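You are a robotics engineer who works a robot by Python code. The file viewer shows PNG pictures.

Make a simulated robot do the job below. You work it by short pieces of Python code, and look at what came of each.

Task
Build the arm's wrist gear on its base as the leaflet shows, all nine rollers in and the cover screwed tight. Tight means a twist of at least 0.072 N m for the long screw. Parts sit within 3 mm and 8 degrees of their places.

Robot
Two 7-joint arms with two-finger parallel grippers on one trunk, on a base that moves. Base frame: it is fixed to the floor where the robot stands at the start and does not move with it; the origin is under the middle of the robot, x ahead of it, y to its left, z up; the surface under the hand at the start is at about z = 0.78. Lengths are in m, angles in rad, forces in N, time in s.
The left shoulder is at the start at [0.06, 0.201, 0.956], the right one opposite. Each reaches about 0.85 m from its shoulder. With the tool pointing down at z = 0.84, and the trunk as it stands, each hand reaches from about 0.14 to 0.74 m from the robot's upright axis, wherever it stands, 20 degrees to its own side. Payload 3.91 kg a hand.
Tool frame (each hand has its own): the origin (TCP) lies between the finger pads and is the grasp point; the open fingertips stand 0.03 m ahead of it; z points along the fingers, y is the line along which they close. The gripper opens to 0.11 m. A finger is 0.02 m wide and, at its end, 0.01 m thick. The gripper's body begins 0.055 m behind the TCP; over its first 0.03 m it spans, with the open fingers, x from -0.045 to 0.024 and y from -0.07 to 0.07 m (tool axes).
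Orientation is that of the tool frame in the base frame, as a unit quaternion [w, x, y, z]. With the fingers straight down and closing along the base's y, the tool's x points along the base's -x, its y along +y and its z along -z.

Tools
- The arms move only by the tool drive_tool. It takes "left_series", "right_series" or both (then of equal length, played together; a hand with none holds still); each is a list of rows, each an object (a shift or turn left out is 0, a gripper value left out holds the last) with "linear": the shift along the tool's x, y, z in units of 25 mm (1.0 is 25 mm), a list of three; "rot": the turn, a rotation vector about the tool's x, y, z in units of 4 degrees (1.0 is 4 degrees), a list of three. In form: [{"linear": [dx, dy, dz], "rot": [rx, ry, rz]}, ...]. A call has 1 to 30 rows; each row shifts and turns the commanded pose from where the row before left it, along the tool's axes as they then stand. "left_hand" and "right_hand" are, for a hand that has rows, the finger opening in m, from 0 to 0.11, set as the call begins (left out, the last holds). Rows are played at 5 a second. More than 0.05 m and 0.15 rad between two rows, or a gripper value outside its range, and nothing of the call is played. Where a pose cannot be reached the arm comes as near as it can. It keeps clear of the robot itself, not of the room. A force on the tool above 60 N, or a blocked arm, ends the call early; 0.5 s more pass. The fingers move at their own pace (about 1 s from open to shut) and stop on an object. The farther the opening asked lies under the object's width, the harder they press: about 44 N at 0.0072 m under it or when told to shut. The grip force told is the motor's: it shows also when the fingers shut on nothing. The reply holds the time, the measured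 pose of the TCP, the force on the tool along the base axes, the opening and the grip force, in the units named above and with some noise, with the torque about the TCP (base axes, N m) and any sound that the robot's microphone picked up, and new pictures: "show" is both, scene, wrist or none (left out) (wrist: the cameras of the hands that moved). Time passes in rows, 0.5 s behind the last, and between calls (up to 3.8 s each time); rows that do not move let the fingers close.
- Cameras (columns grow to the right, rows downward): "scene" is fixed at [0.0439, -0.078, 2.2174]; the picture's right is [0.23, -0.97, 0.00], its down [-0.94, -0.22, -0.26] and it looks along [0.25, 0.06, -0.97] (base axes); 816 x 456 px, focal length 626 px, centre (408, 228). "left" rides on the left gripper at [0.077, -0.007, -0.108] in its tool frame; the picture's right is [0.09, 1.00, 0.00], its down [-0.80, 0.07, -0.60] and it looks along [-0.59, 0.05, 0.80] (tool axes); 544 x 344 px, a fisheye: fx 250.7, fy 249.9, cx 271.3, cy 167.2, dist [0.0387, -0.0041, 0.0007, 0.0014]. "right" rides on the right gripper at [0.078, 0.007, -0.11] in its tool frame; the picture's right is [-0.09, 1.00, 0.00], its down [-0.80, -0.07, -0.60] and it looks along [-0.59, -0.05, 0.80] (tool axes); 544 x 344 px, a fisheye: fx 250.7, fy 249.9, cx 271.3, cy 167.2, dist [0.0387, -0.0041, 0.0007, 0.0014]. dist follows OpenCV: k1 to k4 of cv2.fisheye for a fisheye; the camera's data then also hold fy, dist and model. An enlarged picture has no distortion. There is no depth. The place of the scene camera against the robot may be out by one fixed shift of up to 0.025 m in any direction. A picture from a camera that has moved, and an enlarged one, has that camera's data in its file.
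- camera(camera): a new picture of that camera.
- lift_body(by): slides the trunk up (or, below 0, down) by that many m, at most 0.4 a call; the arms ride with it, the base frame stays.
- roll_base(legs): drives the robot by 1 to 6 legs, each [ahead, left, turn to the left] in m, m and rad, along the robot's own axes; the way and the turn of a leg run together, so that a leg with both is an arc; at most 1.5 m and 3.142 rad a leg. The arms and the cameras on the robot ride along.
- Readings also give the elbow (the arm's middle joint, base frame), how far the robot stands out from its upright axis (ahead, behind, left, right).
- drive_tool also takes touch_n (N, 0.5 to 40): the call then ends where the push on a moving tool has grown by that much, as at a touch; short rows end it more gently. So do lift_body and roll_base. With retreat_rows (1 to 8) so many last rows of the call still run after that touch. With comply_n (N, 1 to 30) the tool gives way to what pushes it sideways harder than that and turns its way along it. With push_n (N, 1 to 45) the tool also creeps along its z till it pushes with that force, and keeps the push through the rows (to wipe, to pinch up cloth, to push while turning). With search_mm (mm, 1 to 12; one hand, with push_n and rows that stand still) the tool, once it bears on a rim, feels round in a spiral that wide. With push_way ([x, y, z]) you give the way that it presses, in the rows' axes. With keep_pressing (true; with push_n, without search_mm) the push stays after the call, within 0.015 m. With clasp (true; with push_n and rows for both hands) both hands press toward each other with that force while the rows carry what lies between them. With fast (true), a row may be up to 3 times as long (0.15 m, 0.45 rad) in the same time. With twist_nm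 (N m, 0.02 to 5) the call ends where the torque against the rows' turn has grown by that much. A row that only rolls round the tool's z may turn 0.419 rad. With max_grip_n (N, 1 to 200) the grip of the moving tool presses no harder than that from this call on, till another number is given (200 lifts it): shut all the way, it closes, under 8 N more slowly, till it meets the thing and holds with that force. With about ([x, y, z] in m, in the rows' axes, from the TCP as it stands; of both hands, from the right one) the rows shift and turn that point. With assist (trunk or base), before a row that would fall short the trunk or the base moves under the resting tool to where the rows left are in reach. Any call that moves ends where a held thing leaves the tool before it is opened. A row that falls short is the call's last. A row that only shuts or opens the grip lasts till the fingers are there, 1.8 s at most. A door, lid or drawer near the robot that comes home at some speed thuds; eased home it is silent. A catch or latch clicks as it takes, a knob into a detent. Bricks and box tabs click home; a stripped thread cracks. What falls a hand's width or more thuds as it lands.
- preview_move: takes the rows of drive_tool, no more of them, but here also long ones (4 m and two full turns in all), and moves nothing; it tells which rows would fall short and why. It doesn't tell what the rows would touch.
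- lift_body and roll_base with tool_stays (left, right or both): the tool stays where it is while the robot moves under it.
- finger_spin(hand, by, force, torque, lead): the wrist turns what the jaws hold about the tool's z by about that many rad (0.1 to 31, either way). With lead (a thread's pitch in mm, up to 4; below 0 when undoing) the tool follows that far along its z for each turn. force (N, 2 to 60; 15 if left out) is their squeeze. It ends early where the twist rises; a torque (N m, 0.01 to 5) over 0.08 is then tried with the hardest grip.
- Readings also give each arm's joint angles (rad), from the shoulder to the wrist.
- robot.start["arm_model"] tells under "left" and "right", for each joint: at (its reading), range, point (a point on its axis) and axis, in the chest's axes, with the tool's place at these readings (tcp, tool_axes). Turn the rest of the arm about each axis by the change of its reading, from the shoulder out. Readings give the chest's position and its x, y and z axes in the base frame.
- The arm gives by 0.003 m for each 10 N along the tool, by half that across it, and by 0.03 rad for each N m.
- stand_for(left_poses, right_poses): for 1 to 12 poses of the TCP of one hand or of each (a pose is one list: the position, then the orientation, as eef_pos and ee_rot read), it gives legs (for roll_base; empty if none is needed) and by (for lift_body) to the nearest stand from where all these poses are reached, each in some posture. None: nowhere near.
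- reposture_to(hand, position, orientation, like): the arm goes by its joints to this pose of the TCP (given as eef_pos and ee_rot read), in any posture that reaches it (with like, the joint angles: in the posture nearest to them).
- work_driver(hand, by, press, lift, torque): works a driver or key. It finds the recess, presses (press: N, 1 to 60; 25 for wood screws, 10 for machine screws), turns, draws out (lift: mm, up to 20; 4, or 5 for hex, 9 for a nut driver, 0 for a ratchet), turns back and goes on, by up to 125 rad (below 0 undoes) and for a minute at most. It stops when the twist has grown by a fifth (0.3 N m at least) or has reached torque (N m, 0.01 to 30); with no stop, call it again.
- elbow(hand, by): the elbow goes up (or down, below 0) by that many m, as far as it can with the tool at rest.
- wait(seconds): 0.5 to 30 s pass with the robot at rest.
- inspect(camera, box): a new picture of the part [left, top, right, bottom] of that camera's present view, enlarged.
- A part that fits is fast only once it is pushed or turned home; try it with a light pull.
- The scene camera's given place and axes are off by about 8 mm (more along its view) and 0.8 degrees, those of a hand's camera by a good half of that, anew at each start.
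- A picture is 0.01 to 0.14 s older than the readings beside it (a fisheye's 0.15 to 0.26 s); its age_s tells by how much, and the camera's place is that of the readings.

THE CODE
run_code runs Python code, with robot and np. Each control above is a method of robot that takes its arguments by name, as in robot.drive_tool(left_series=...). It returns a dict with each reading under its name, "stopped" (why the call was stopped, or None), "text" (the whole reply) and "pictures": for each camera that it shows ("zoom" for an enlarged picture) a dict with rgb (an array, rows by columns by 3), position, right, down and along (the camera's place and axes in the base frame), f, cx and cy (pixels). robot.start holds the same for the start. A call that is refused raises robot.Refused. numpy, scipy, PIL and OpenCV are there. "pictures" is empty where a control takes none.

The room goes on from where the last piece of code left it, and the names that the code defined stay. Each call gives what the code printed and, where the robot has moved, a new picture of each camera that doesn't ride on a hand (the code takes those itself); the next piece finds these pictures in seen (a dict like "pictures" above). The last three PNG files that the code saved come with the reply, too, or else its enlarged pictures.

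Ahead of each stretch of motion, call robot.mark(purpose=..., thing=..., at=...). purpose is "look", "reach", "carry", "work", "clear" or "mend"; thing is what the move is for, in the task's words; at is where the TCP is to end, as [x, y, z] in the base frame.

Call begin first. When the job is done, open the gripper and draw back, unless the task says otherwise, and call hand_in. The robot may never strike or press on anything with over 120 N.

Request:
begin()

```text
The code runs in /workdir/runs/start0.
t: 0.0
left_eef_pos: [0.469, 0.2132, 1.09]
left_ee_rot: [0.0, 0.0, 1.0, 0.001]
left_ft_force: [-0.5, 0.3, 0.1]
left_torque: [0.0, 0.0, -0.01]
left_grip_width: 0.1098
left_gripper_force: 0.1
left_joint angles: [-0.267, 0.326, -0.019, 1.232, -0.335, 1.665, 0.229]
left_elbow: [0.1669, 0.2861, 1.2656]
right_eef_pos: [0.3976, -0.199, 1.0572]
right_ee_rot: [-0.001, 0.001, 1.0, 0.001]
right_ft_force: [-0.3, -1.2, 0.0]
right_torque: [0.02, 0.01, -0.01]
right_grip_width: 0.1101
right_gripper_force: 0.1
right_joint angles: [-0.197, 0.133, 0.124, 1.592, -0.347, 1.536, 0.354]
right_elbow: [0.1031, -0.309, 1.2736]
trunk travel left (down, up): [-0.4, 0.19]
robot x, y, heading: [0.0004, 0.0009, 0.003]
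stands out: [0.514, 0.287, 0.353, 0.38]
chest position: [0.002, 0.0006, 0.9548]
chest axes: [[1.0, 0.0, -0.0016], [0.0, 1.0, 0.0], [0.0016, 0.0, 1.0]]
at 0 s; pictures: scene
```

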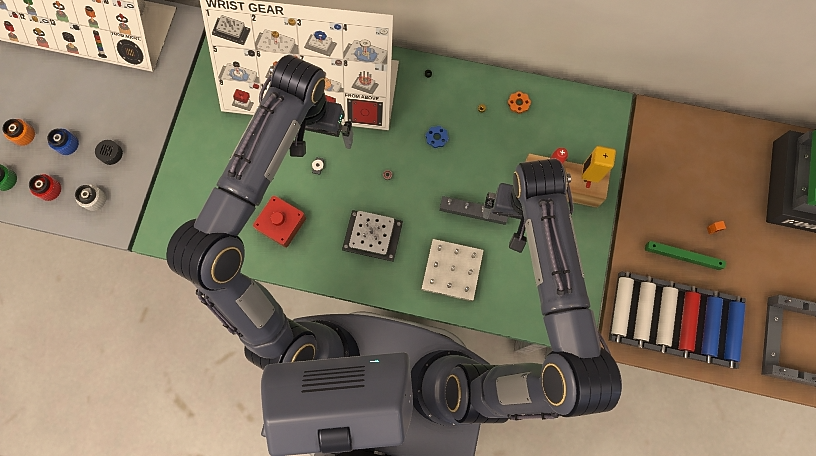

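```python
import numpy as np, cv2
from PIL import Image
print(robot.start.keys())
print(robot.start['arm_model'])
r=robot.inspect(camera='scene',box=[195,0,405,135])
z=r['pictures']['zoom']; print({k:(v if k!='rgb' else v.shape) for k,v in z.items()})
Image.fromarray(z['rgb']).save('leaf.png')
r=robot.camera(camera='left'); p=r['pictures']['left']; Image.fromarray(p['rgb']).save('l.png')
print({k:(v if k!='rgb' else v.shape) for k,v in p.items()})
r=robot.camera(camera='right'); p=r['pictures']['right']; Image.fromarray(p['rgb']).save('r.png')
print(r['text'])
```

```text
dict_keys(['stopped', 'text', 't', 'left_eef_pos', 'left_ee_rot', 'left_ft_force', 'left_torque', 'left_grip_width', 'left_gripper_force', 'left_joint angles', 'left_elbow', 'right_eef_pos', 'right_ee_rot', 'right_ft_force', 'right_torque', 'right_grip_width', 'right_gripper_force', 'right_joint angles', 'right_elbow', 'trunk travel left (down, up)', 'robot x, y, heading', 'stands out', 'chest position', 'chest axes', 'pictures', 'arm_model'])
{'left': {'at': [-0.26651, 0.32673, -0.0199, 1.2322, -0.33423, 1.66557, 0.22934], 'range': [[-2.25147, 2.25147], [-1.46608, 2.05949], [-2.56563, 2.56563], [0.03491, 2.6529], [-2.86234, 2.86234], [-2.00713, 2.00713], [-3.00197, 3.00197]], 'point': [[0.0587, 0.1462, -0.1509], [0.0585, 0.2014, 0.0003], [0.0898, 0.2263, 0.0935], [0.1627, 0.2844, 0.311], [0.2594, 0.2618, 0.3206], [0.4651, 0.2138, 0.3412], [0.4652, 0.2138, 0.2712]], 'axis': [[-0.0015, 0.3429, 0.9394], [0.2638, 0.9062, -0.3304], [-0.3082, -0.2454, -0.9191], [0.2456, 0.9129, -0.3261], [-0.9693, 0.2262, -0.0968], [0.2272, 0.9738, 0.0005], [-0.0022, 0.0, 1.0]], 'slides': [False, False, False, False, False, False, False], 'tcp': [0.4655, 0.2138, 0.1362], 'tool_axes': [[-1.0, -0.0001, -0.0022], [-0.0001, 1.0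, 0.0], [0.0022, 0.0, -1.0]]}, 'right': {'at': [-0.1967, 0.1323, 0.12462, 1.59122, -0.34802, 1.53572, 0.35378], 'range': [[-2.25147, 2.25147], [-1.46608, 2.05949], [-2.56563, 2.56563], [0.03491, 2.6529], [-2.86234, 2.86234], [-2.00713, 2.00713], [-3.00197, 3.00197]], 'point': [[0.0587, -0.1462, -0.1509], [0.0585, -0.2014, 0.0003], [0.0715, -0.2334, 0.0957], [0.1017, -0.3081, 0.3181], [0.1953, -0.2735, 0.3148], [0.3943, -0.2001, 0.3078], [0.3944, -0.2, 0.2378]], 'axis': [[0.0015, 0.3429, -0.9394], [-0.1959, 0.9213, 0.336], [0.1279, -0.3157, 0.9402], [-0.3152, 0.8859, 0.3403], [0.9376, 0.3463, -0.033], [-0.3465, 0.9381, -0.0006], [0.0021, 0.0001, -1.0]], 'slides': [False, False, False, False, False, False, False], 'tcp': [0.3947, -0.2, 0.1028], 'tool_axes': [[-1.0, -0.0001, -0.0021], [-0.0001, 1.0, 0.0001], [0.0021, 0.0001, -1.0]]}}
{'position': array([ 0.0439, -0.078 ,  2.2174]), 'right': array([ 0.2273, -0.9738,  0.    ]), 'down': array([-0.9415, -0.2198, -0.2554]), 'along': array([ 0.2488,  0.0581, -0.9668]), 'f': 2115.9, 'cx': 772.8, 'cy': 770.1, 'age_s': 0.119, 'rgb': (456, 816, 3)}
{'position': array([0.3921, 0.2063, 1.1988]), 'right': array([-0.0884,  0.9961, -0.0018]), 'down': array([0.8015, 0.0722, 0.5936]), 'along': array([ 0.5915,  0.051 , -0.8047]), 'f': 250.7, 'cx': 271.3, 'cy': 167.2, 'fy': 249.9, 'dist': array([ 0.0387, -0.0041,  0.0007,  0.0014]), 'model': 'fisheye', 'age_s': 0.239, 'rgb': (344, 544, 3)}
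taken
at 0 s; pictures: leaf.png, l.png, r.png
```

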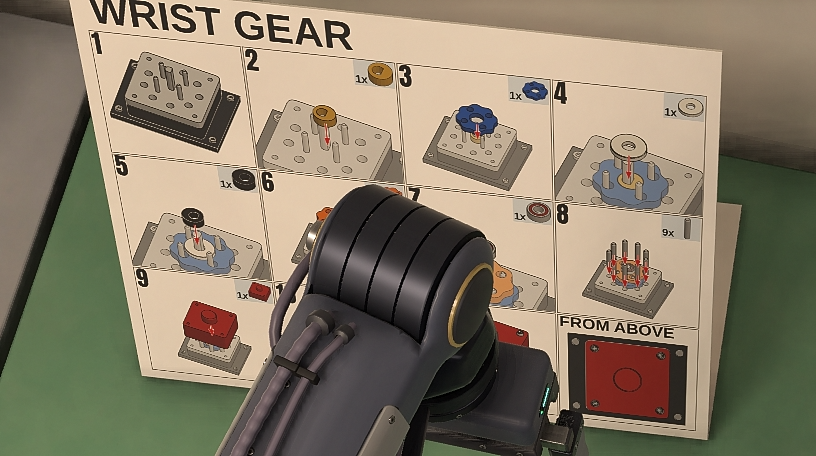

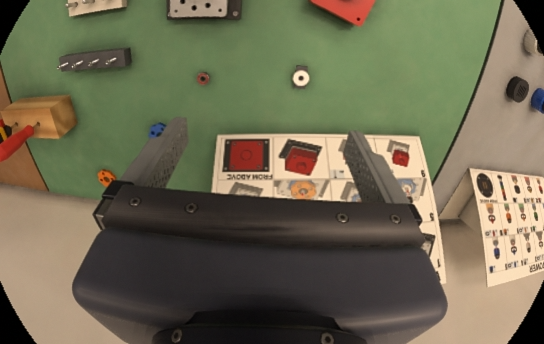

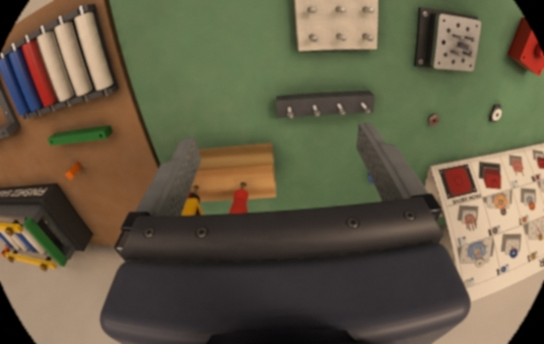

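```python
def zoom(cam,box,name):
    r=robot.inspect(camera=cam,box=box); z=r['pictures']['zoom']; Image.fromarray(z['rgb']).save(name); return z
z1=zoom('scene',[205,5,305,61],'a.png')
z2=zoom('scene',[295,10,395,66],'b.png')
z3=zoom('scene',[205,50,305,120],'c.png')
```

```text
at 0 s; pictures: a.png, b.png, c.png
```

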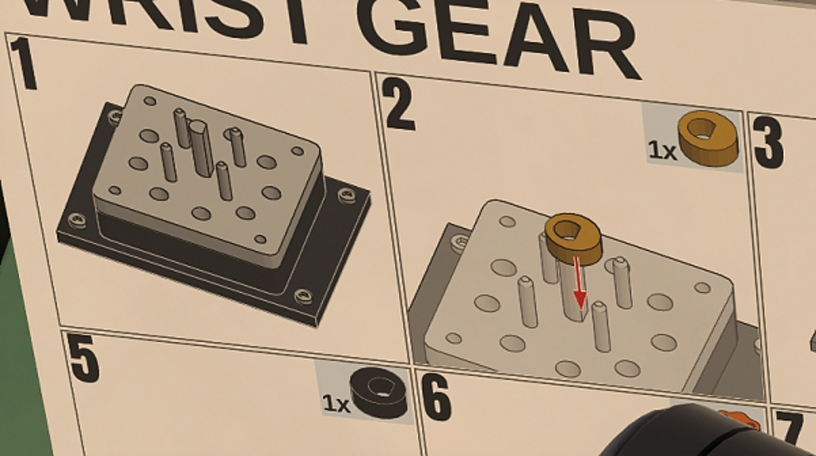

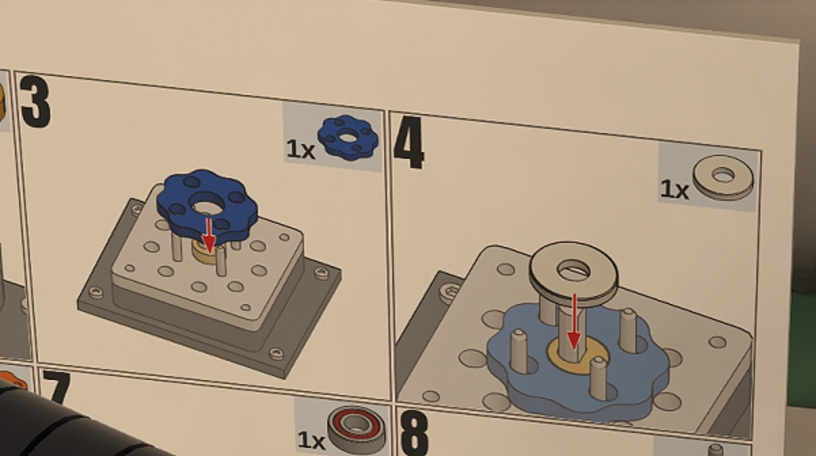

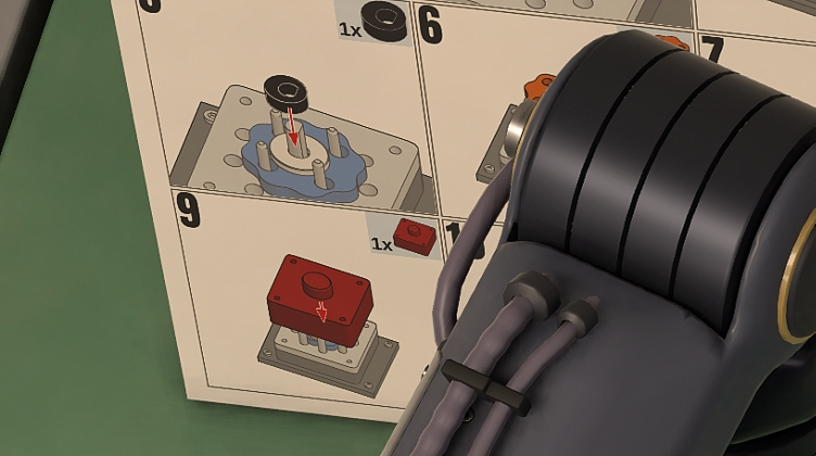

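```python
z1=zoom('scene',[300,50,400,135],'a.png')
z2=zoom('left',[210,125,440,215],'b.png')
z3=zoom('right',[420,140,544,290],'c.png')
```

```text
at 0 s; pictures: a.png, b.png, c.png
```

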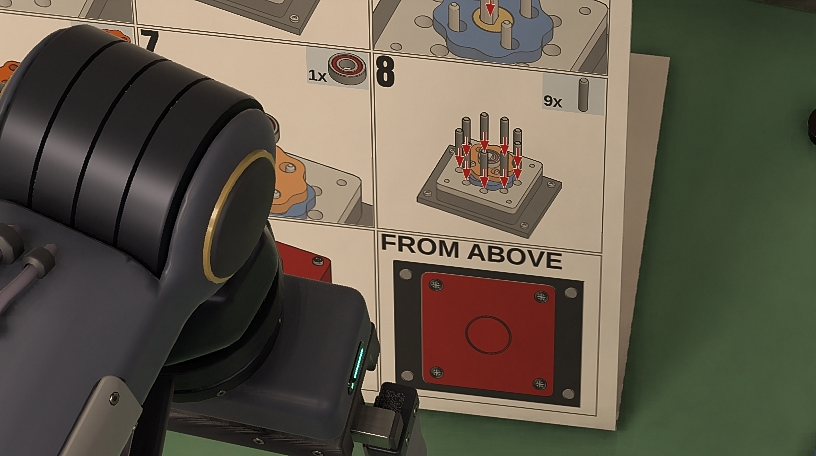

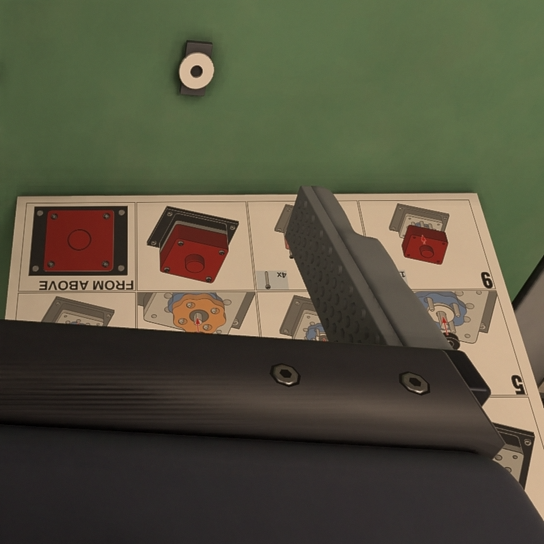

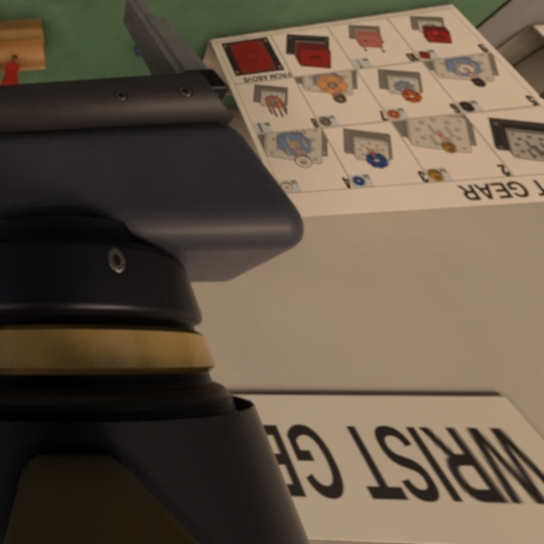

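```python
zb=zoom('scene',[325,198,425,266],'a.png')
zt=zoom('scene',[400,185,530,305],'b.png')
zp=zoom('scene',[400,55,560,155],'c.png')
```

```text
at 0 s; pictures: a.png, b.png, c.png
```

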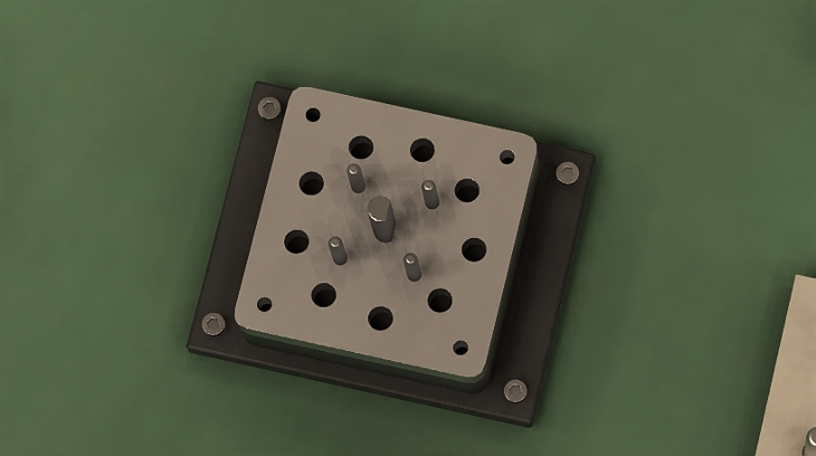

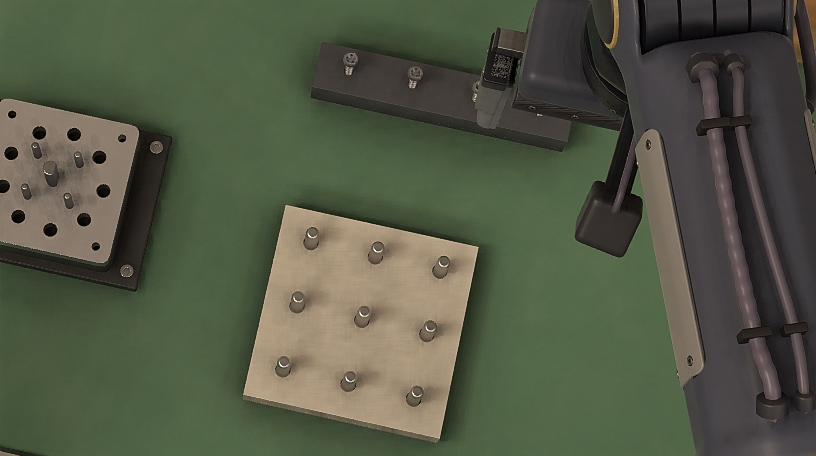

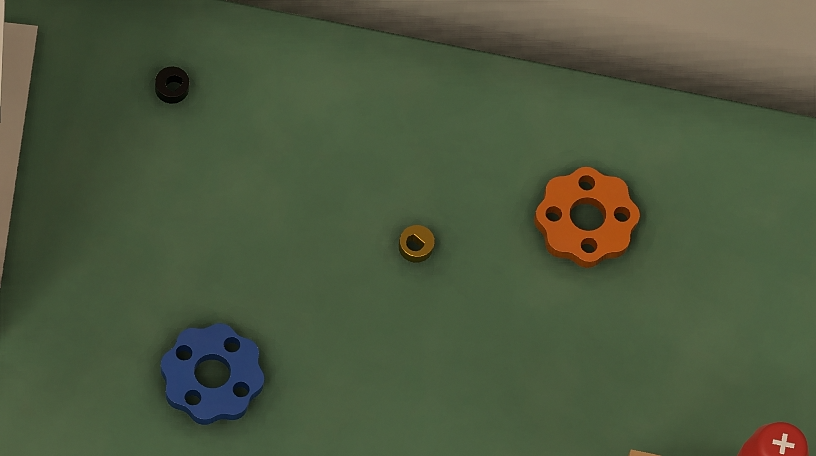

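```python
zoom('scene',[245,145,405,255],'a.png')
zoom('scene',[510,135,640,215],'b.png')
zoom('right',[170,80,390,220],'c.png')
```

```text
at 0 s; pictures: a.png, b.png, c.png
```

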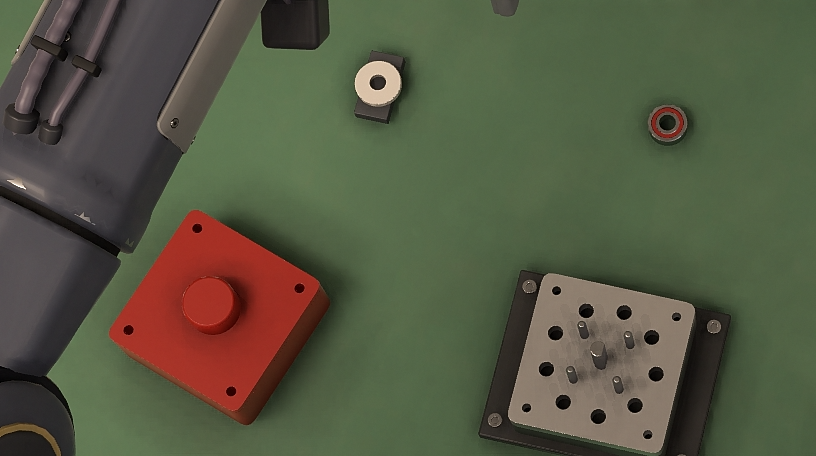

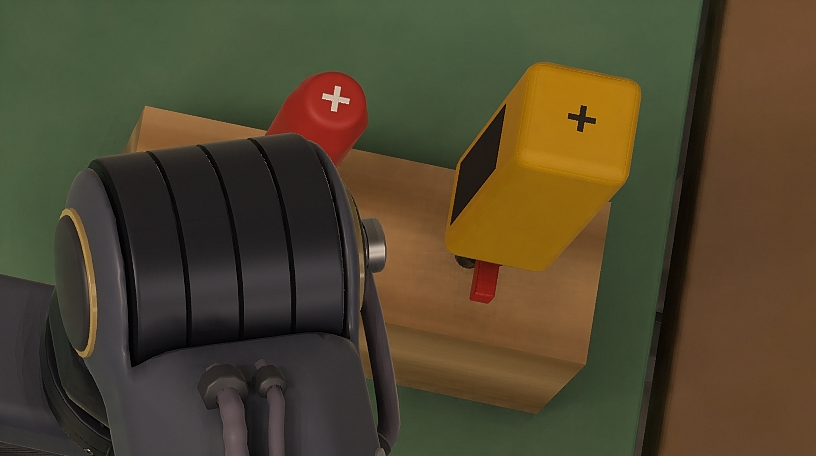

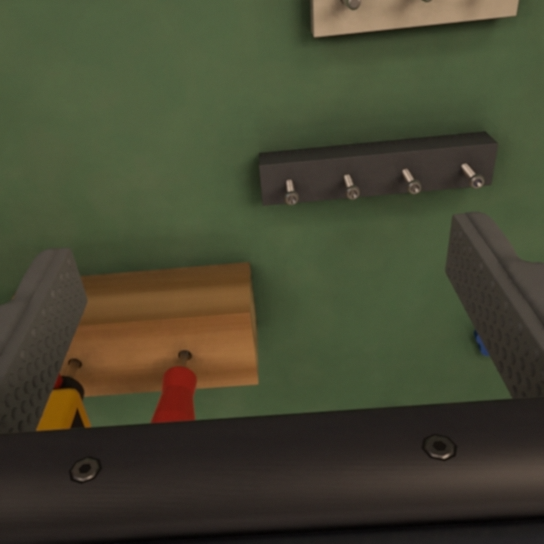

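```python
def zoomr(cam,box,name,k=2):
    r=robot.inspect(camera=cam,box=box); z=r['pictures']['zoom']; Image.fromarray(np.rot90(z['rgb'],k).copy()).save(name); return z
zoomr('left',[270,130,370,210],'a.png')
zoomr('right',[455,145,544,220],'b.png')
zoomr('right',[450,180,544,275],'c.png')
```

```text
at 0 s; pictures: a.png, b.png, c.png
```

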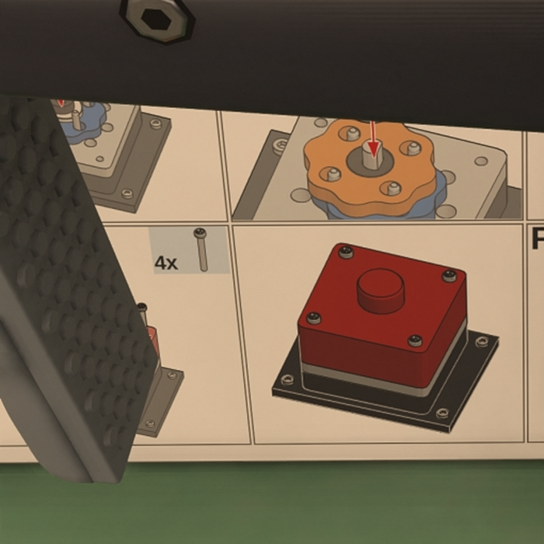

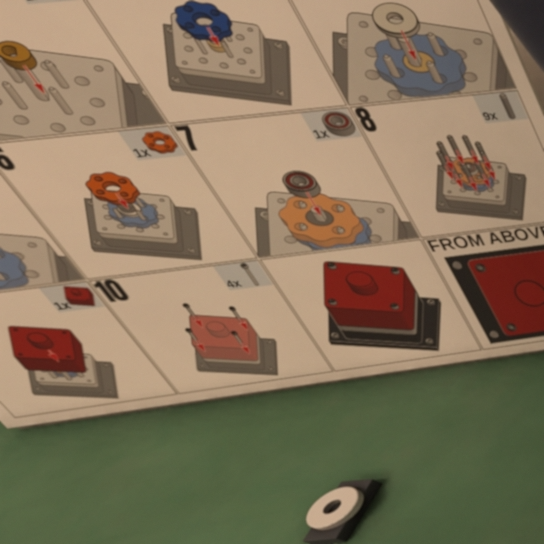

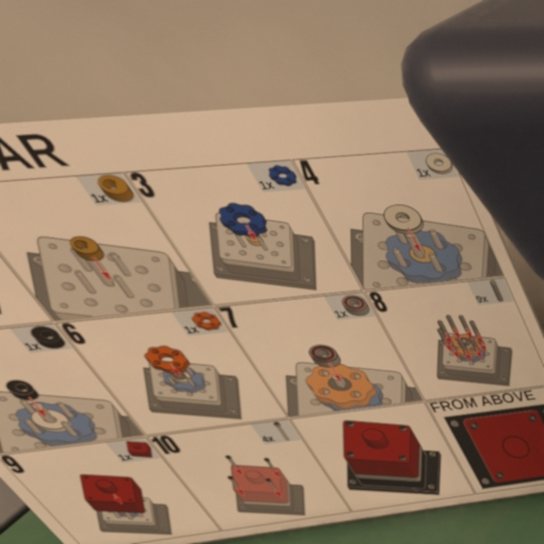

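```python
import pickle, os
from scipy.spatial.transform import Rotation as Rot
from scipy.optimize import least_squares
np.set_printoptions(precision=4,suppress=True,linewidth=160)
def q2R(q): return Rot.from_quat([q[1],q[2],q[3],q[0]]).as_matrix()
def R2q(R):
    q=Rot.from_matrix(R).as_quat(); return [q[3],q[0],q[1],q[2]]
def camR(p): return np.stack([p['right'],p['down'],p['along']],1)
def ray(p,u,v):
    if p.get('model')=='fisheye':
        x=(u-p['cx'])/p['f']; y=(v-p['cy'])/p['fy']; td=np.hypot(x,y); t=td; k=p['dist']
        for _ in range(20): t=td/(1+k[0]*t**2+k[1]*t**4+k[2]*t**6+k[3]*t**8)
        s=np.sin(t)/max(td,1e-9); d=np.array([x*s,y*s,np.cos(t)])
    else: d=np.array([(u-p['cx'])/p['f'],(v-p['cy'])/p['f'],1.0])
    d=camR(p)@d; return d/np.linalg.norm(d)
def hit(p,u,v,z):
    d=ray(p,u,v); return p['position']+d*(z-p['position'][2])/d[2]
def proj(p,X):
    X=np.atleast_2d(X); c=(X-p['position'])@camR(p)
    if p.get('model')=='fisheye':
        r=np.hypot(c[:,0],c[:,1]); t=np.arctan2(r,c[:,2]); k=p['dist']; td=t*(1+k[0]*t**2+k[1]*t**4+k[2]*t**6+k[3]*t**8)
        return np.stack([p['cx']+p['f']*td*c[:,0]/r,p['cy']+p['fy']*td*c[:,1]/r],1)
    return np.stack([p['cx']+p['f']*c[:,0]/c[:,2],p['cy']+p['f']*c[:,1]/c[:,2]],1)
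def tri(obs):
    A=np.zeros((3,3));b=np.zeros(3)
    for p,u,v in obs:
        d=ray(p,u,v);M=np.eye(3)-np.outer(d,d);A+=M;b+=M@p['position']
    X=np.linalg.solve(A,b)
    return X,[np.linalg.norm(np.cross(X-p['position'],ray(p,u,v))) for p,u,v in obs]
Z={}
def zs(name,u,v,w=136,save=None):
    h=w*456/816
    r=robot.inspect(camera='scene',box=[u-w/2,v-h/2,u+w/2,v+h/2]); z=r['pictures']['zoom']; Z[name]=z
    if save: Image.fromarray(z['rgb']).save(save)
    return z
def crop(z,u,v,w,h=None,k=4,save=None,grid=False):
    h=h or w
    im=Image.fromarray(z['rgb']).crop((int(u-w/2),int(v-h/2),int(u-w/2)+w,int(v-h/2)+h)).resize((w*k,h*k),Image.BICUBIC)
    if save: im.save(save)
    return im
S0=robot.camera(camera='scene')['pictures']['scene']
print({k:v for k,v in S0.items() if k!='rgb'})
zb=zs('base',374,232,110)
print({k:v for k,v in zb.items() if k!='rgb'})
crop(zb,400,228,300,300,3,'a.png')
zc=zs('brass',482,108,40,'b.png')
zc=zs('black',428,74,40,'c.png')
for n,(u,v) in dict(base=(374,232),brass=(482,108),black=(428,74),blue=(437,136),orange=(519,102),washer=(318,165),bear=(388,175),cover=(279,220),tray=(453,269),scr=(470,208),drv=(561,155),edrv=(603,155)).items():
    print(n,hit(S0,u,v,0.79))
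```

```text
{'position': array([ 0.0439, -0.078 ,  2.2174]), 'right': array([ 0.2273, -0.9738,  0.    ]), 'down': array([-0.9415, -0.2198, -0.2554]), 'along': array([ 0.2488,  0.0581, -0.9668]), 'f': 626.4, 'cx': 408.0, 'cy': 228.0, 'age_s': 0.119}
{'position': array([ 0.0439, -0.078 ,  2.2174]), 'right': array([ 0.2273, -0.9738,  0.    ]), 'down': array([-0.9415, -0.2198, -0.2554]), 'along': array([ 0.2488,  0.0581, -0.9668]), 'f': 4646.9, 'cx': 660.2, 'cy': 198.3, 'age_s': 0.119}
base [0.3836 0.0835 0.79  ]
brass [ 0.7531 -0.1011  0.79  ]
black [0.8137 0.05   0.79  ]
blue [ 0.6546 -0.0084  0.79  ]
orange [ 0.79   -0.1875  0.79  ]
washer [0.5153 0.2559 0.79  ]
bear [0.529  0.0848 0.79  ]
cover [0.3609 0.3093 0.79  ]
tray [ 0.3393 -0.1161  0.79  ]
scr [ 0.4926 -0.1246  0.79  ]
drv [ 0.6746 -0.3128  0.79  ]
edrv [ 0.6978 -0.4123  0.79  ]
at 0 s; pictures: a.png, b.png, c.png
```

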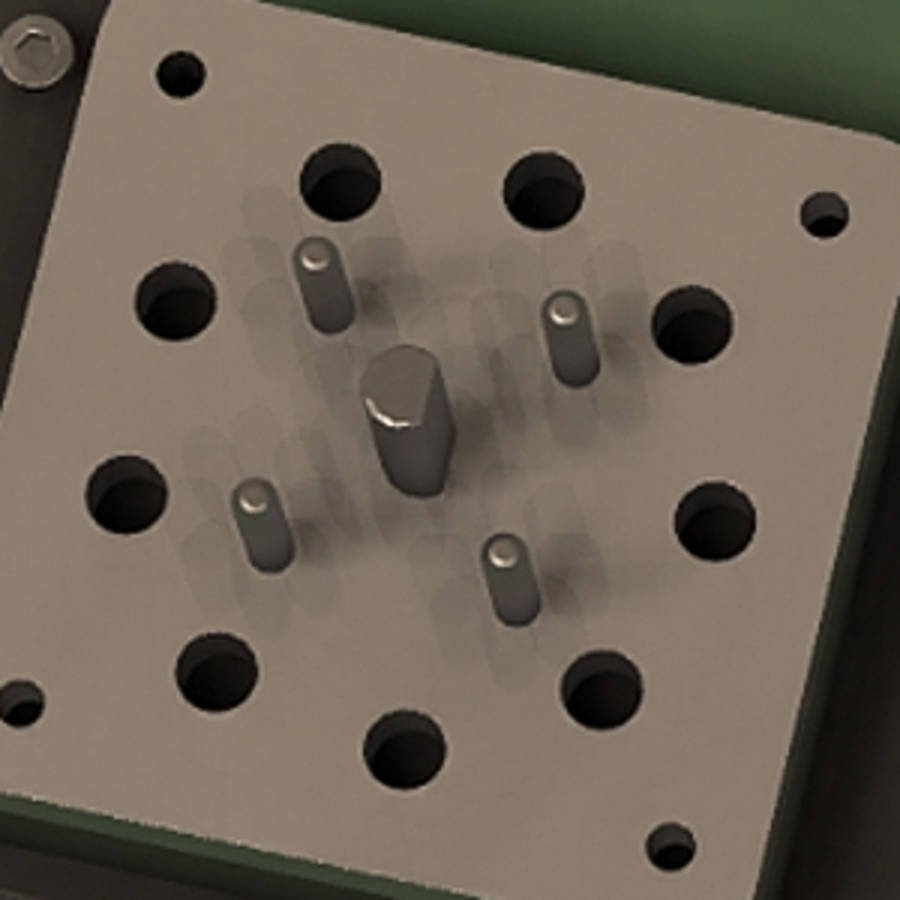

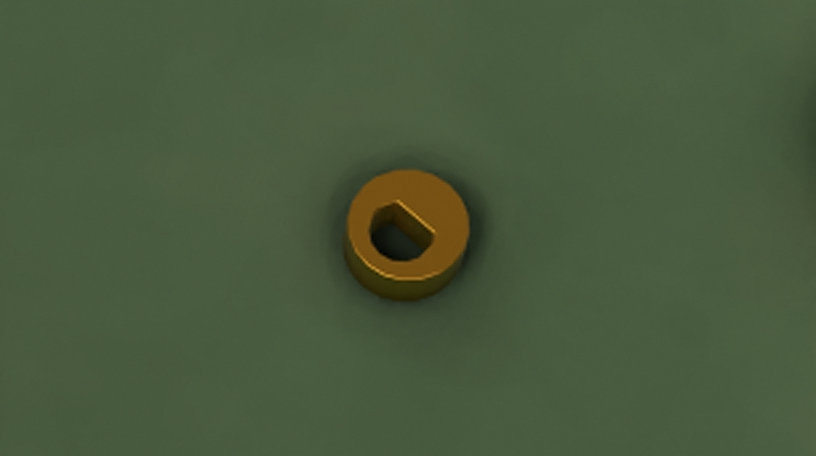

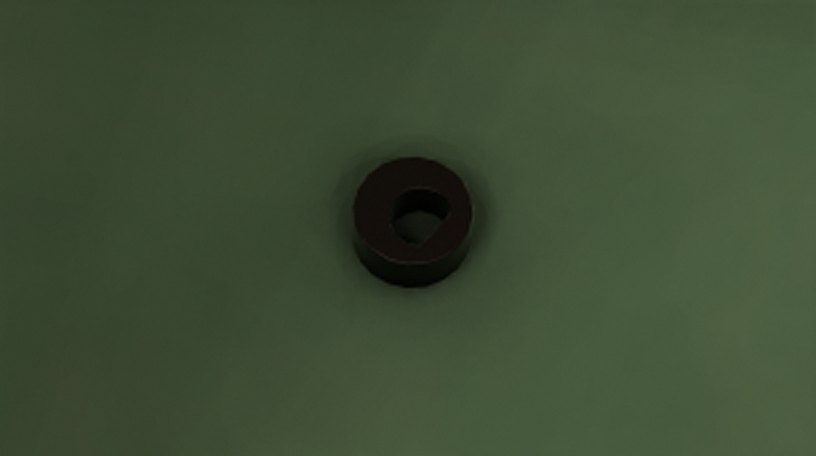

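```python
def ortho(p,c,half,n=800,gain=1.0,gamma=1.0,grid=None,yaw=0):
    # picture: up = +x, left = +y (turned by yaw)
    s=(np.arange(n)-(n-1)/2)*(2*half/n)
    U,V=np.meshgrid(s,s)
    a=-V.ravel(); b=-U.ravel(); cy_,sy_=np.cos(yaw),np.sin(yaw)
    X=np.stack([c[0]+a*cy_-b*sy_,c[1]+a*sy_+b*cy_,np.full(n*n,c[2])],1)
    uv=(proj(p,X)-PIXOFF).astype(np.float32)
    im=cv2.remap(p['rgb'],uv[:,0].reshape(n,n),uv[:,1].reshape(n,n),cv2.INTER_CUBIC)
    im=(np.clip((im/255.*gain),0,1)**gamma*255).astype(np.uint8)
    if grid:
        m=int(half/grid)
        for i in range(-m,m+1):
            for j in range(-m,m+1):
                pt=(int(round((n-1)/2+i*grid*n/2/half)),int(round((n-1)/2+j*grid*n/2/half)))
                cv2.circle(im,pt,2 if (i or j) else 3,(0,255,255) if (i or j) else (255,0,255),-1)
    return im
PIXOFF=0.5
def sv(im,name): Image.fromarray(im).save(name)
cb=hit(Z['brass'],408,224,0.788); ck=hit(Z['black'],413,210,0.788); print(cb,ck)
sv(np.hstack([ortho(Z['brass'],cb,0.015,600,2,0.8,0.005),ortho(Z['black'],ck,0.015,600,5,0.7,0.005)]),'a.png')
c0=hit(Z['base'],250+420/3,78+455/3,0.81); print(c0)
sv(ortho(Z['base'],c0,0.06,960,1.4,1,0.01),'b.png')
L0=robot.camera(camera='left')['pictures']['left']; R0=robot.camera(camera='right')['pictures']['right']
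zl=zoom('left',[160,0,250,60],'l.png'); zr=zoom('right',[405,0,495,85],'r.png')
sv(np.hstack([zl['rgb'],zr['rgb']]),'c.png')
```

```text
[ 0.7547 -0.101   0.788 ] [0.818  0.0501 0.788 ]
[0.377  0.0866 0.81  ]
at 0 s; pictures: l.png, r.png, c.png
```

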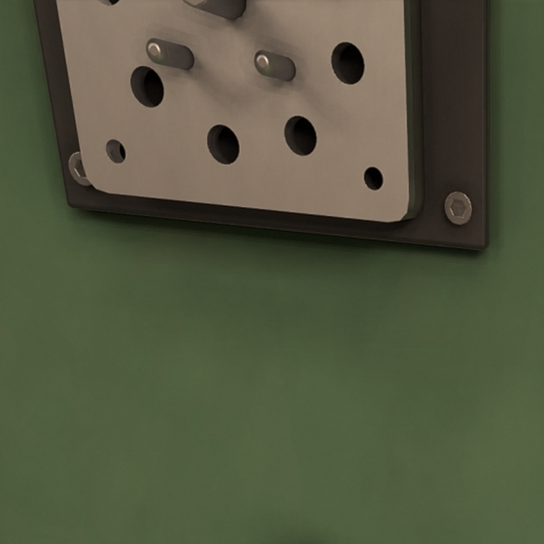

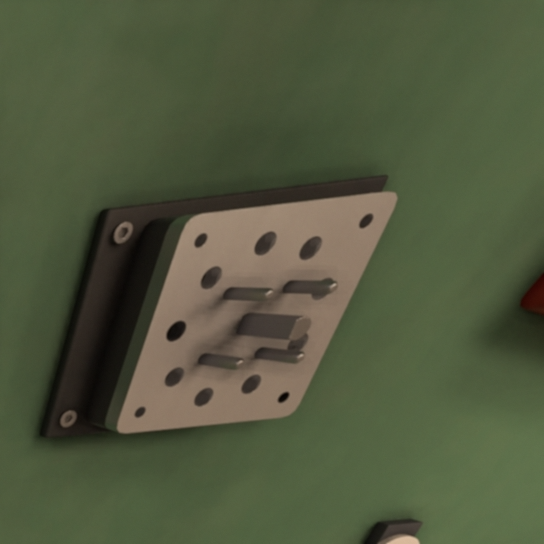

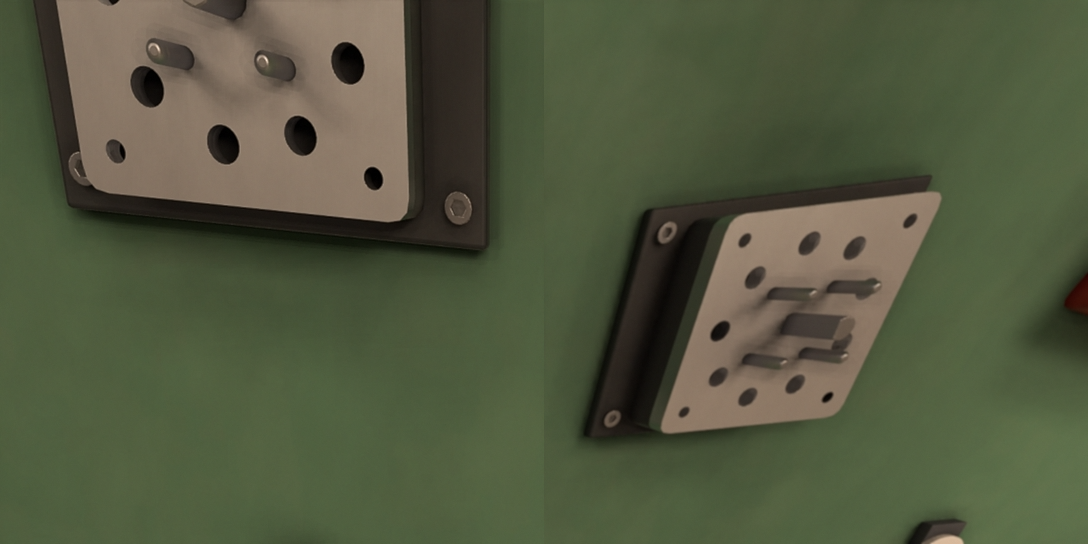

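View /workdir/runs/start0/a.png

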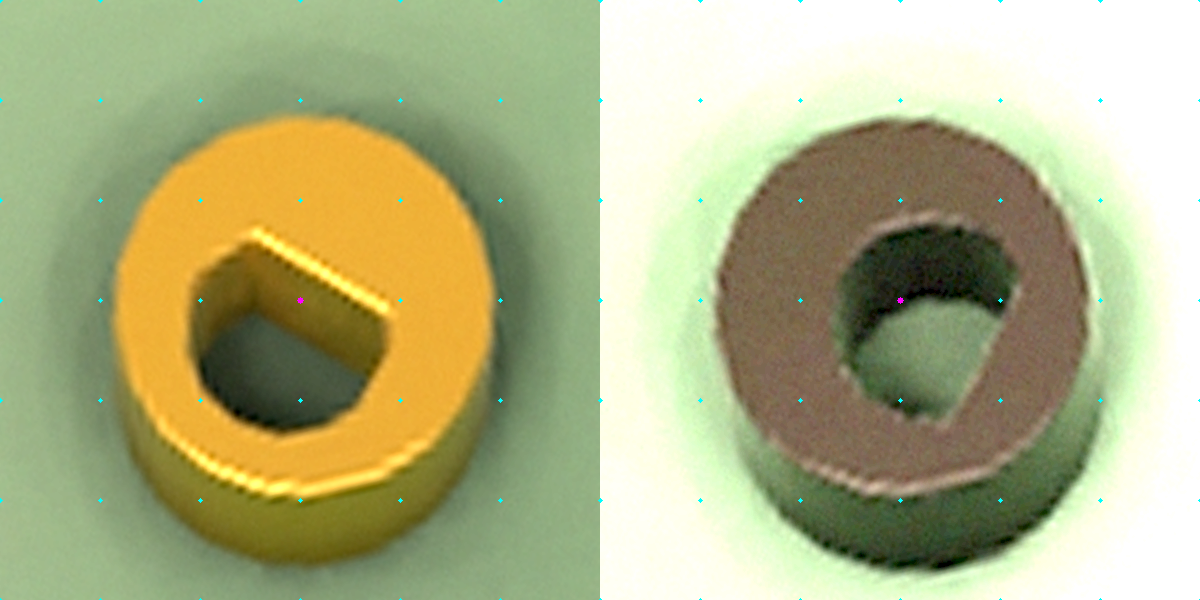

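View /workdir/runs/start0/b.png

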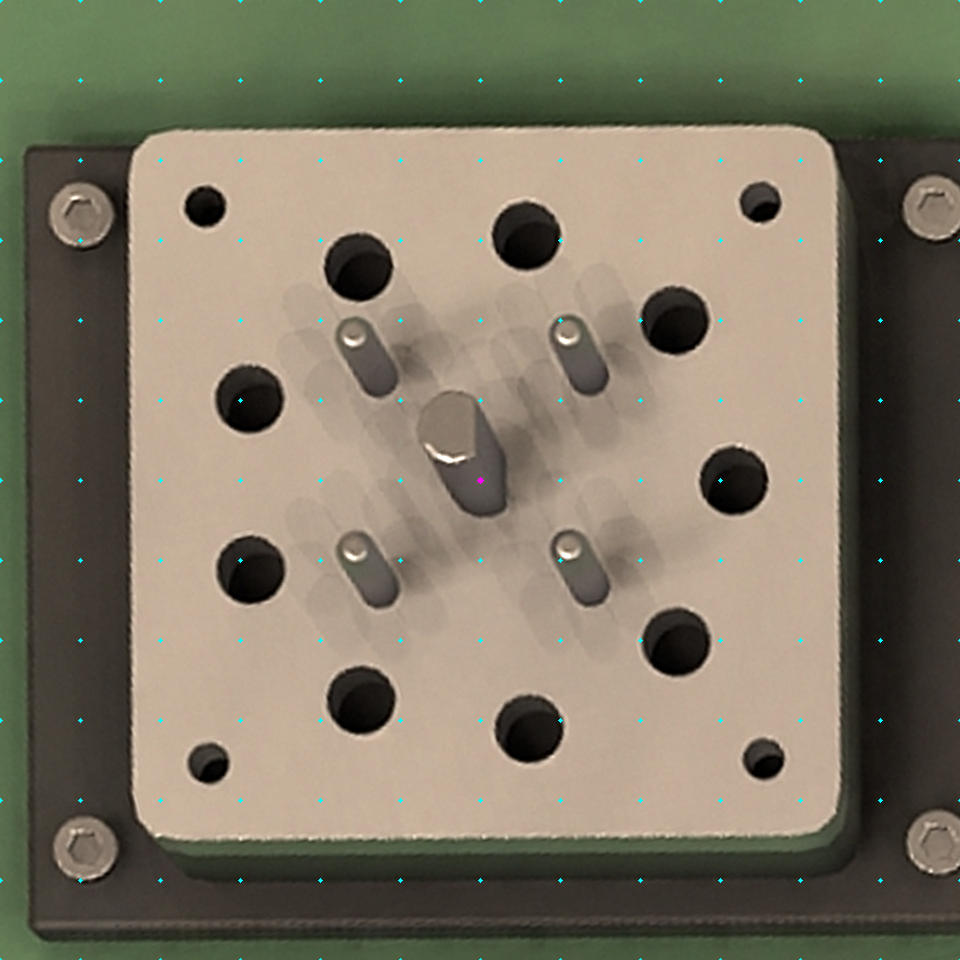

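```python
zoom('scene',[250,270,620,456],'a.png')
for (u,v) in [(135,250),(300,287),(400,310),(600,350)]: print(hit(S0,u,v,0.78))
def Rdown(yaw):  # yaw 0: start orientation; + = counter-clockwise from above
    return Rot.from_euler('z',yaw).as_matrix()@np.diag([-1.,1,-1])
def pose(p,yawdeg): return list(map(float,p))+list(map(float,R2q(Rdown(np.radians(yawdeg)))))
for nm,P in dict(brass=pose([0.755,-0.101,0.812],0),black=pose([0.818,0.05,0.812],0),orange=pose([0.79,-0.187,0.812],0),drv=pose([0.62,-0.38,1.05],0)).items():
    print(nm,'R',robot.stand_for(right_poses=[P])['text'])
    print(nm,'L',robot.stand_for(left_poses=[P])['text'])
for i in range(4):
    r=robot.camera(camera='right'); p=r['pictures']['right']; print(p['position'],p['along'],p['age_s'],r.keys())
```

```text
[0.2158 0.6214 0.78  ]
[0.2193 0.2198 0.78  ]
[ 0.2202 -0.018   0.78  ]
[ 0.2349 -0.4784  0.78  ]
brass R legs: [[0.15, 0.075, 0.0], [0.0, 0.0, 0.262]]
by: -0.1
brass L legs: [[0.15, -0.075, 0.0], [0.0, 0.0, -0.524]]
by: -0.1
black R legs: [[0.15, 0.0, 0.0], [0.0, 0.0, 1.047]]
by: -0.1
black L legs: [[0.15, -0.075, 0.0], [0.0, 0.0, -0.524]]
by: -0.1
orange R legs: [[0.15, 0.0, 0.0], [0.0, 0.0, 0.524]]
by: -0.1
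orange L legs: [[0.15, 0.0, 0.0], [0.0, 0.0, -1.047]]
by: -0.1
drv R legs: [[0.0, -0.15, 0.0], [0.0, 0.0, 0.524]]
by: 0.1
drv L legs: [[0.0, -0.075, 0.0], [0.0, 0.0, -1.571]]
by: 0.1
[ 0.3201 -0.1934  1.1674] [ 0.5901 -0.0518 -0.8057] 0.213 dict_keys(['stopped', 'text', 'taken', 'pictures'])
[ 0.3201 -0.1934  1.1674] [ 0.5901 -0.0518 -0.8057] 0.213 dict_keys(['stopped', 'text', 'taken', 'pictures'])
[ 0.3201 -0.1934  1.1674] [ 0.5901 -0.0518 -0.8057] 0.213 dict_keys(['stopped', 'text', 'taken', 'pictures'])
[ 0.3201 -0.1934  1.1674] [ 0.5901 -0.0518 -0.8057] 0.213 dict_keys(['stopped', 'text', 'taken', 'pictures'])
at 0 s; pictures: scene, a.png
```

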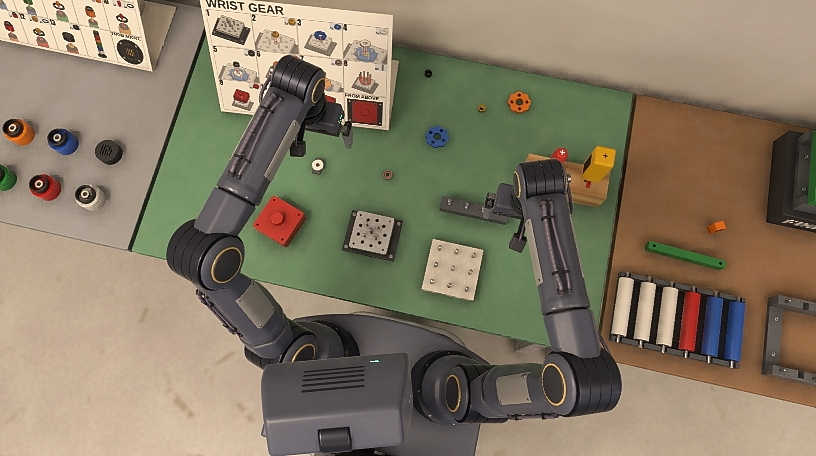

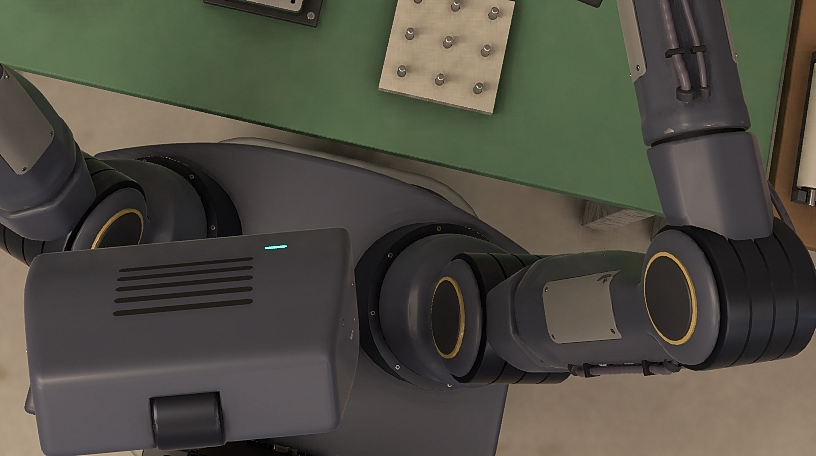

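```python
z=zoom('scene',[380,320,560,440],'a.png')
for P in [(0.0587,-0.1462,0.804),(0.0585,-0.2014,0.955),(0.1031,-0.309,1.2736),(0.3976,-0.199,1.262)]: print(P,proj(z,np.array(P)))
z=zoom('scene',[235,290,415,400],'b.png')
for P in [(0.0587,0.1462,0.804),(0.0585,0.2014,0.955)]: print(P,proj(z,np.array(P)))
def circ(p,c,r,dr=None,sign=0,n=72,ang=None,chan=None,fixr=False,it=3,ret=False):
    """fit a horizontal circle (centre c, radius r) to edges. sign=+1: brighter outside; -1: darker outside; 0: either"""
    img=p['rgb'].astype(np.float32); c=np.array(c,float); dr=dr or r*0.4
    g=img.mean(2) if chan is None else img@np.array(chan,np.float32)
    g=cv2.GaussianBlur(g,(0,0),0.8)
    th=np.linspace(0,2*np.pi,n,endpoint=False) if ang is None else np.radians(np.linspace(ang[0],ang[1],n))
    for k in range(it):
        rs=np.linspace(r-dr,r+dr,61)
        X=np.stack([c[0]+np.outer(np.cos(th),rs),c[1]+np.outer(np.sin(th),rs),np.full((n,61),c[2])],2).reshape(-1,3)
        uv=(proj(p,X)-PIXOFF).astype(np.float32)
        v=cv2.remap(g,uv[:,0].reshape(n,61),uv[:,1].reshape(n,61),cv2.INTER_CUBIC)
        v=cv2.GaussianBlur(v,(0,1),sigmaX=1.5,sigmaY=0.01)
        d=np.gradient(v,axis=1); d=np.abs(d) if sign==0 else d*sign
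        j=np.clip(d[:,2:-2].argmax(1)+2,1,59); i=np.arange(n)
        den=d[i,j-1]-2*d[i,j]+d[i,j+1]; o=np.where(np.abs(den)>1e-6,0.5*(d[i,j-1]-d[i,j+1])/np.where(np.abs(den)>1e-6,den,1),0)
        re=rs[0]+(j+np.clip(o,-1,1))*(rs[1]-rs[0])
        P=np.stack([c[0]+re*np.cos(th),c[1]+re*np.sin(th)],1)
        f=lambda x:(np.hypot(P[:,0]-x[0],P[:,1]-x[1])-(r if fixr else x[2]))*1e3
        s=least_squares(f,[c[0],c[1],r],loss='cauchy',f_scale=0.08,x_scale=1e-3)
        c[:2]=s.x[:2]; r=r if fixr else s.x[2]; dr=max(dr*0.6,0.0006)
    return c,r,np.median(np.abs(s.fun))
Z['L0']=zl;Z['R0']=zr
# corner holes seen in three cameras
sc=lambda u,v:(Z['base'],250+u/3,78+v/3)
print(tri([sc(181,74),(zl,373,178),(zr,284,397)]))
print(tri([sc(825,214),(zl,116,151),(zr,140,412)]))
print(tri([(zl,373,178),(zr,284,397)]),tri([(zl,116,151),(zr,140,412)]))
print('pin top',tri([(zl,154,49),(zr,240,363)]),tri([(zl,262,62),(zr,300,356)]))
print('shaft top',tri([sc(401,386),(zr,301,329)]), tri([sc(563,308),(zr,240,363)]),tri([sc(825,214),(zr,140,412)]))
```

```text
(0.0587, -0.1462, 0.804) [[293.9768 281.2005]]
(0.0585, -0.2014, 0.955) [[413.942  307.2258]]
(0.1031, -0.309, 1.2736) [[793.4474 265.4026]]
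(0.3976, -0.199, 1.262) [[ 642.0722 -497.4578]]
(0.0587, 0.1462, 0.804) [[348.5287 302.034 ]]
(0.0585, 0.2014, 0.955) [[189.4228 260.6603]]
(array([0.4035, 0.1275, 0.8166]), [np.float64(0.009613025316322292), np.float64(0.005944565883710742), np.float64(0.005051889497941076)])
(array([0.4043, 0.0597, 0.8142]), [np.float64(0.010706883307336625), np.float64(0.006210018283423633), np.float64(0.005537722246970026)])
(array([0.401 , 0.1329, 0.8131]), [np.float64(0.001256518645550879), np.float64(0.0012565186455508618)]) (array([0.4016, 0.0653, 0.8118]), [np.float64(0.0008991250964650434), np.float64(0.0008991250964649012)])
pin top (array([0.38  , 0.0861, 0.8343]), [np.float64(0.0012058031145529965), np.float64(0.0012058031145529456)]) (array([0.3798, 0.1116, 0.8344]), [np.float64(0.0015275826359543966), np.float64(0.001527582635954324)])
shaft top (array([0.3674, 0.0835, 0.8616]), [np.float64(0.0037936871449863606), np.float64(0.0037936871449863606)]) (array([0.3798, 0.0703, 0.855 ]), [np.float64(0.0046290018061817375), np.float64(0.004629001806181763)]) (array([0.4001, 0.0488, 0.8363]), [np.float64(0.004828378018919677), np.float64(0.0048283780189197914)])
at 0 s; pictures: a.png, b.png
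```

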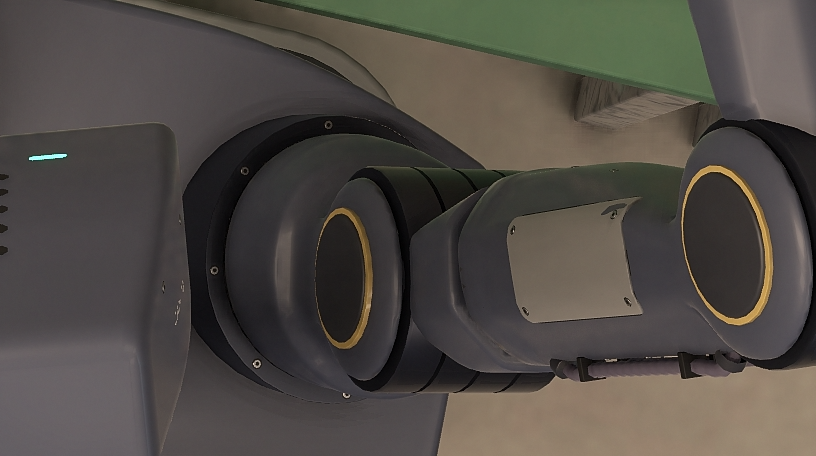

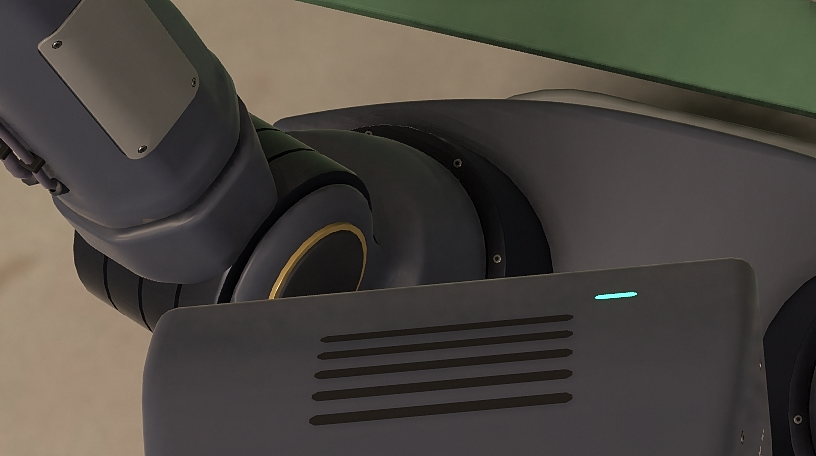

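```python
ST=dict(robot.start)
def cur(h): return np.array(ST[h+'_eef_pos'],float),q2R(ST[h+'_ee_rot'])
CMD={h:cur(h) for h in ('left','right')}
def rows_between(p0,R0,p1,R1,n):
    rv=Rot.from_matrix(R0.T@R1).as_rotvec(); rows=[]; R=R0; p=p0
    for i in range(n):
        pn=p0+(p1-p0)*(i+1)/n
        rows.append(dict(linear=list(map(float,R.T@(pn-p)/0.025)),rot=list(map(float,np.degrees(rv/n)/4))))
        R=R@Rot.from_rotvec(rv/n).as_matrix(); p=pn
    return rows
def prev(h,way,n=5):
    p,R=CMD[h]; rows=[]
    for (p1,R1) in way:
        rows+=rows_between(p,R,np.array(p1,float),R1,n); p,R=np.array(p1,float),R1
    return robot.preview_move(**{h+'_series':rows})
D=lambda deg:Rdown(np.radians(deg))
r=prev('right',[([0.745,-0.088,0.812],D(0))]); print(r)
r=prev('right',[([0.35,-0.0,0.70],D(0)),([0.10,0,0.70],D(0))],10); print(r['text'])
r=prev('right',[([0.35,-0.0,0.55],D(0)),([0.10,0,0.55],D(0))],10); print(r['text'])
```

```text
{'stopped': None, 'text': 'right hand would fall short: row 5 (row 5: joint 4 at its end (1 is at the shoulder); short by 0.061 m and 0.0 rad; no clear posture reaches the last pose from here; it does with the base 0.1 m ahead and 0.0 to the left; it does with the tool turned by [0.0, -0.524, 0.0] rad about the base axes; with assist the robot looks for a place from which the rows are in reach)', 'right hand would fall short': 'row 5 (row 5: joint 4 at its end (1 is at the shoulder); short by 0.061 m and 0.0 rad; no clear posture reaches the last pose from here; it does with the base 0.1 m ahead and 0.0 to the left; it does with the tool turned by [0.0, -0.524, 0.0] rad about the base axes; with assist the robot looks for a place from which the rows are in reach)', 'pictures': {}}
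right hand would fall short: row 16, 17, 18, 19, 20 (row 16: the arm would meet the robot's body; short by 0.01 m and 0.0 rad; no clear posture reaches the last pose from here; it does with the base -0.071 m ahead and 0.071 to the left and the trunk moved by -0.15; with assist the robot looks for a place from which the rows are in reach)
right hand would fall short: row 16, 17, 18, 19, 20 (row 16: the arm would meet the robot's body; short by 0.022 m and 0.0 rad; no clear posture reaches the last pose from here; it does with the base -0.071 m ahead and 0.071 to the left and the trunk moved by 0.15; with assist the robot looks for a place from which the rows are in reach)
at 0 s; pictures: scene
```

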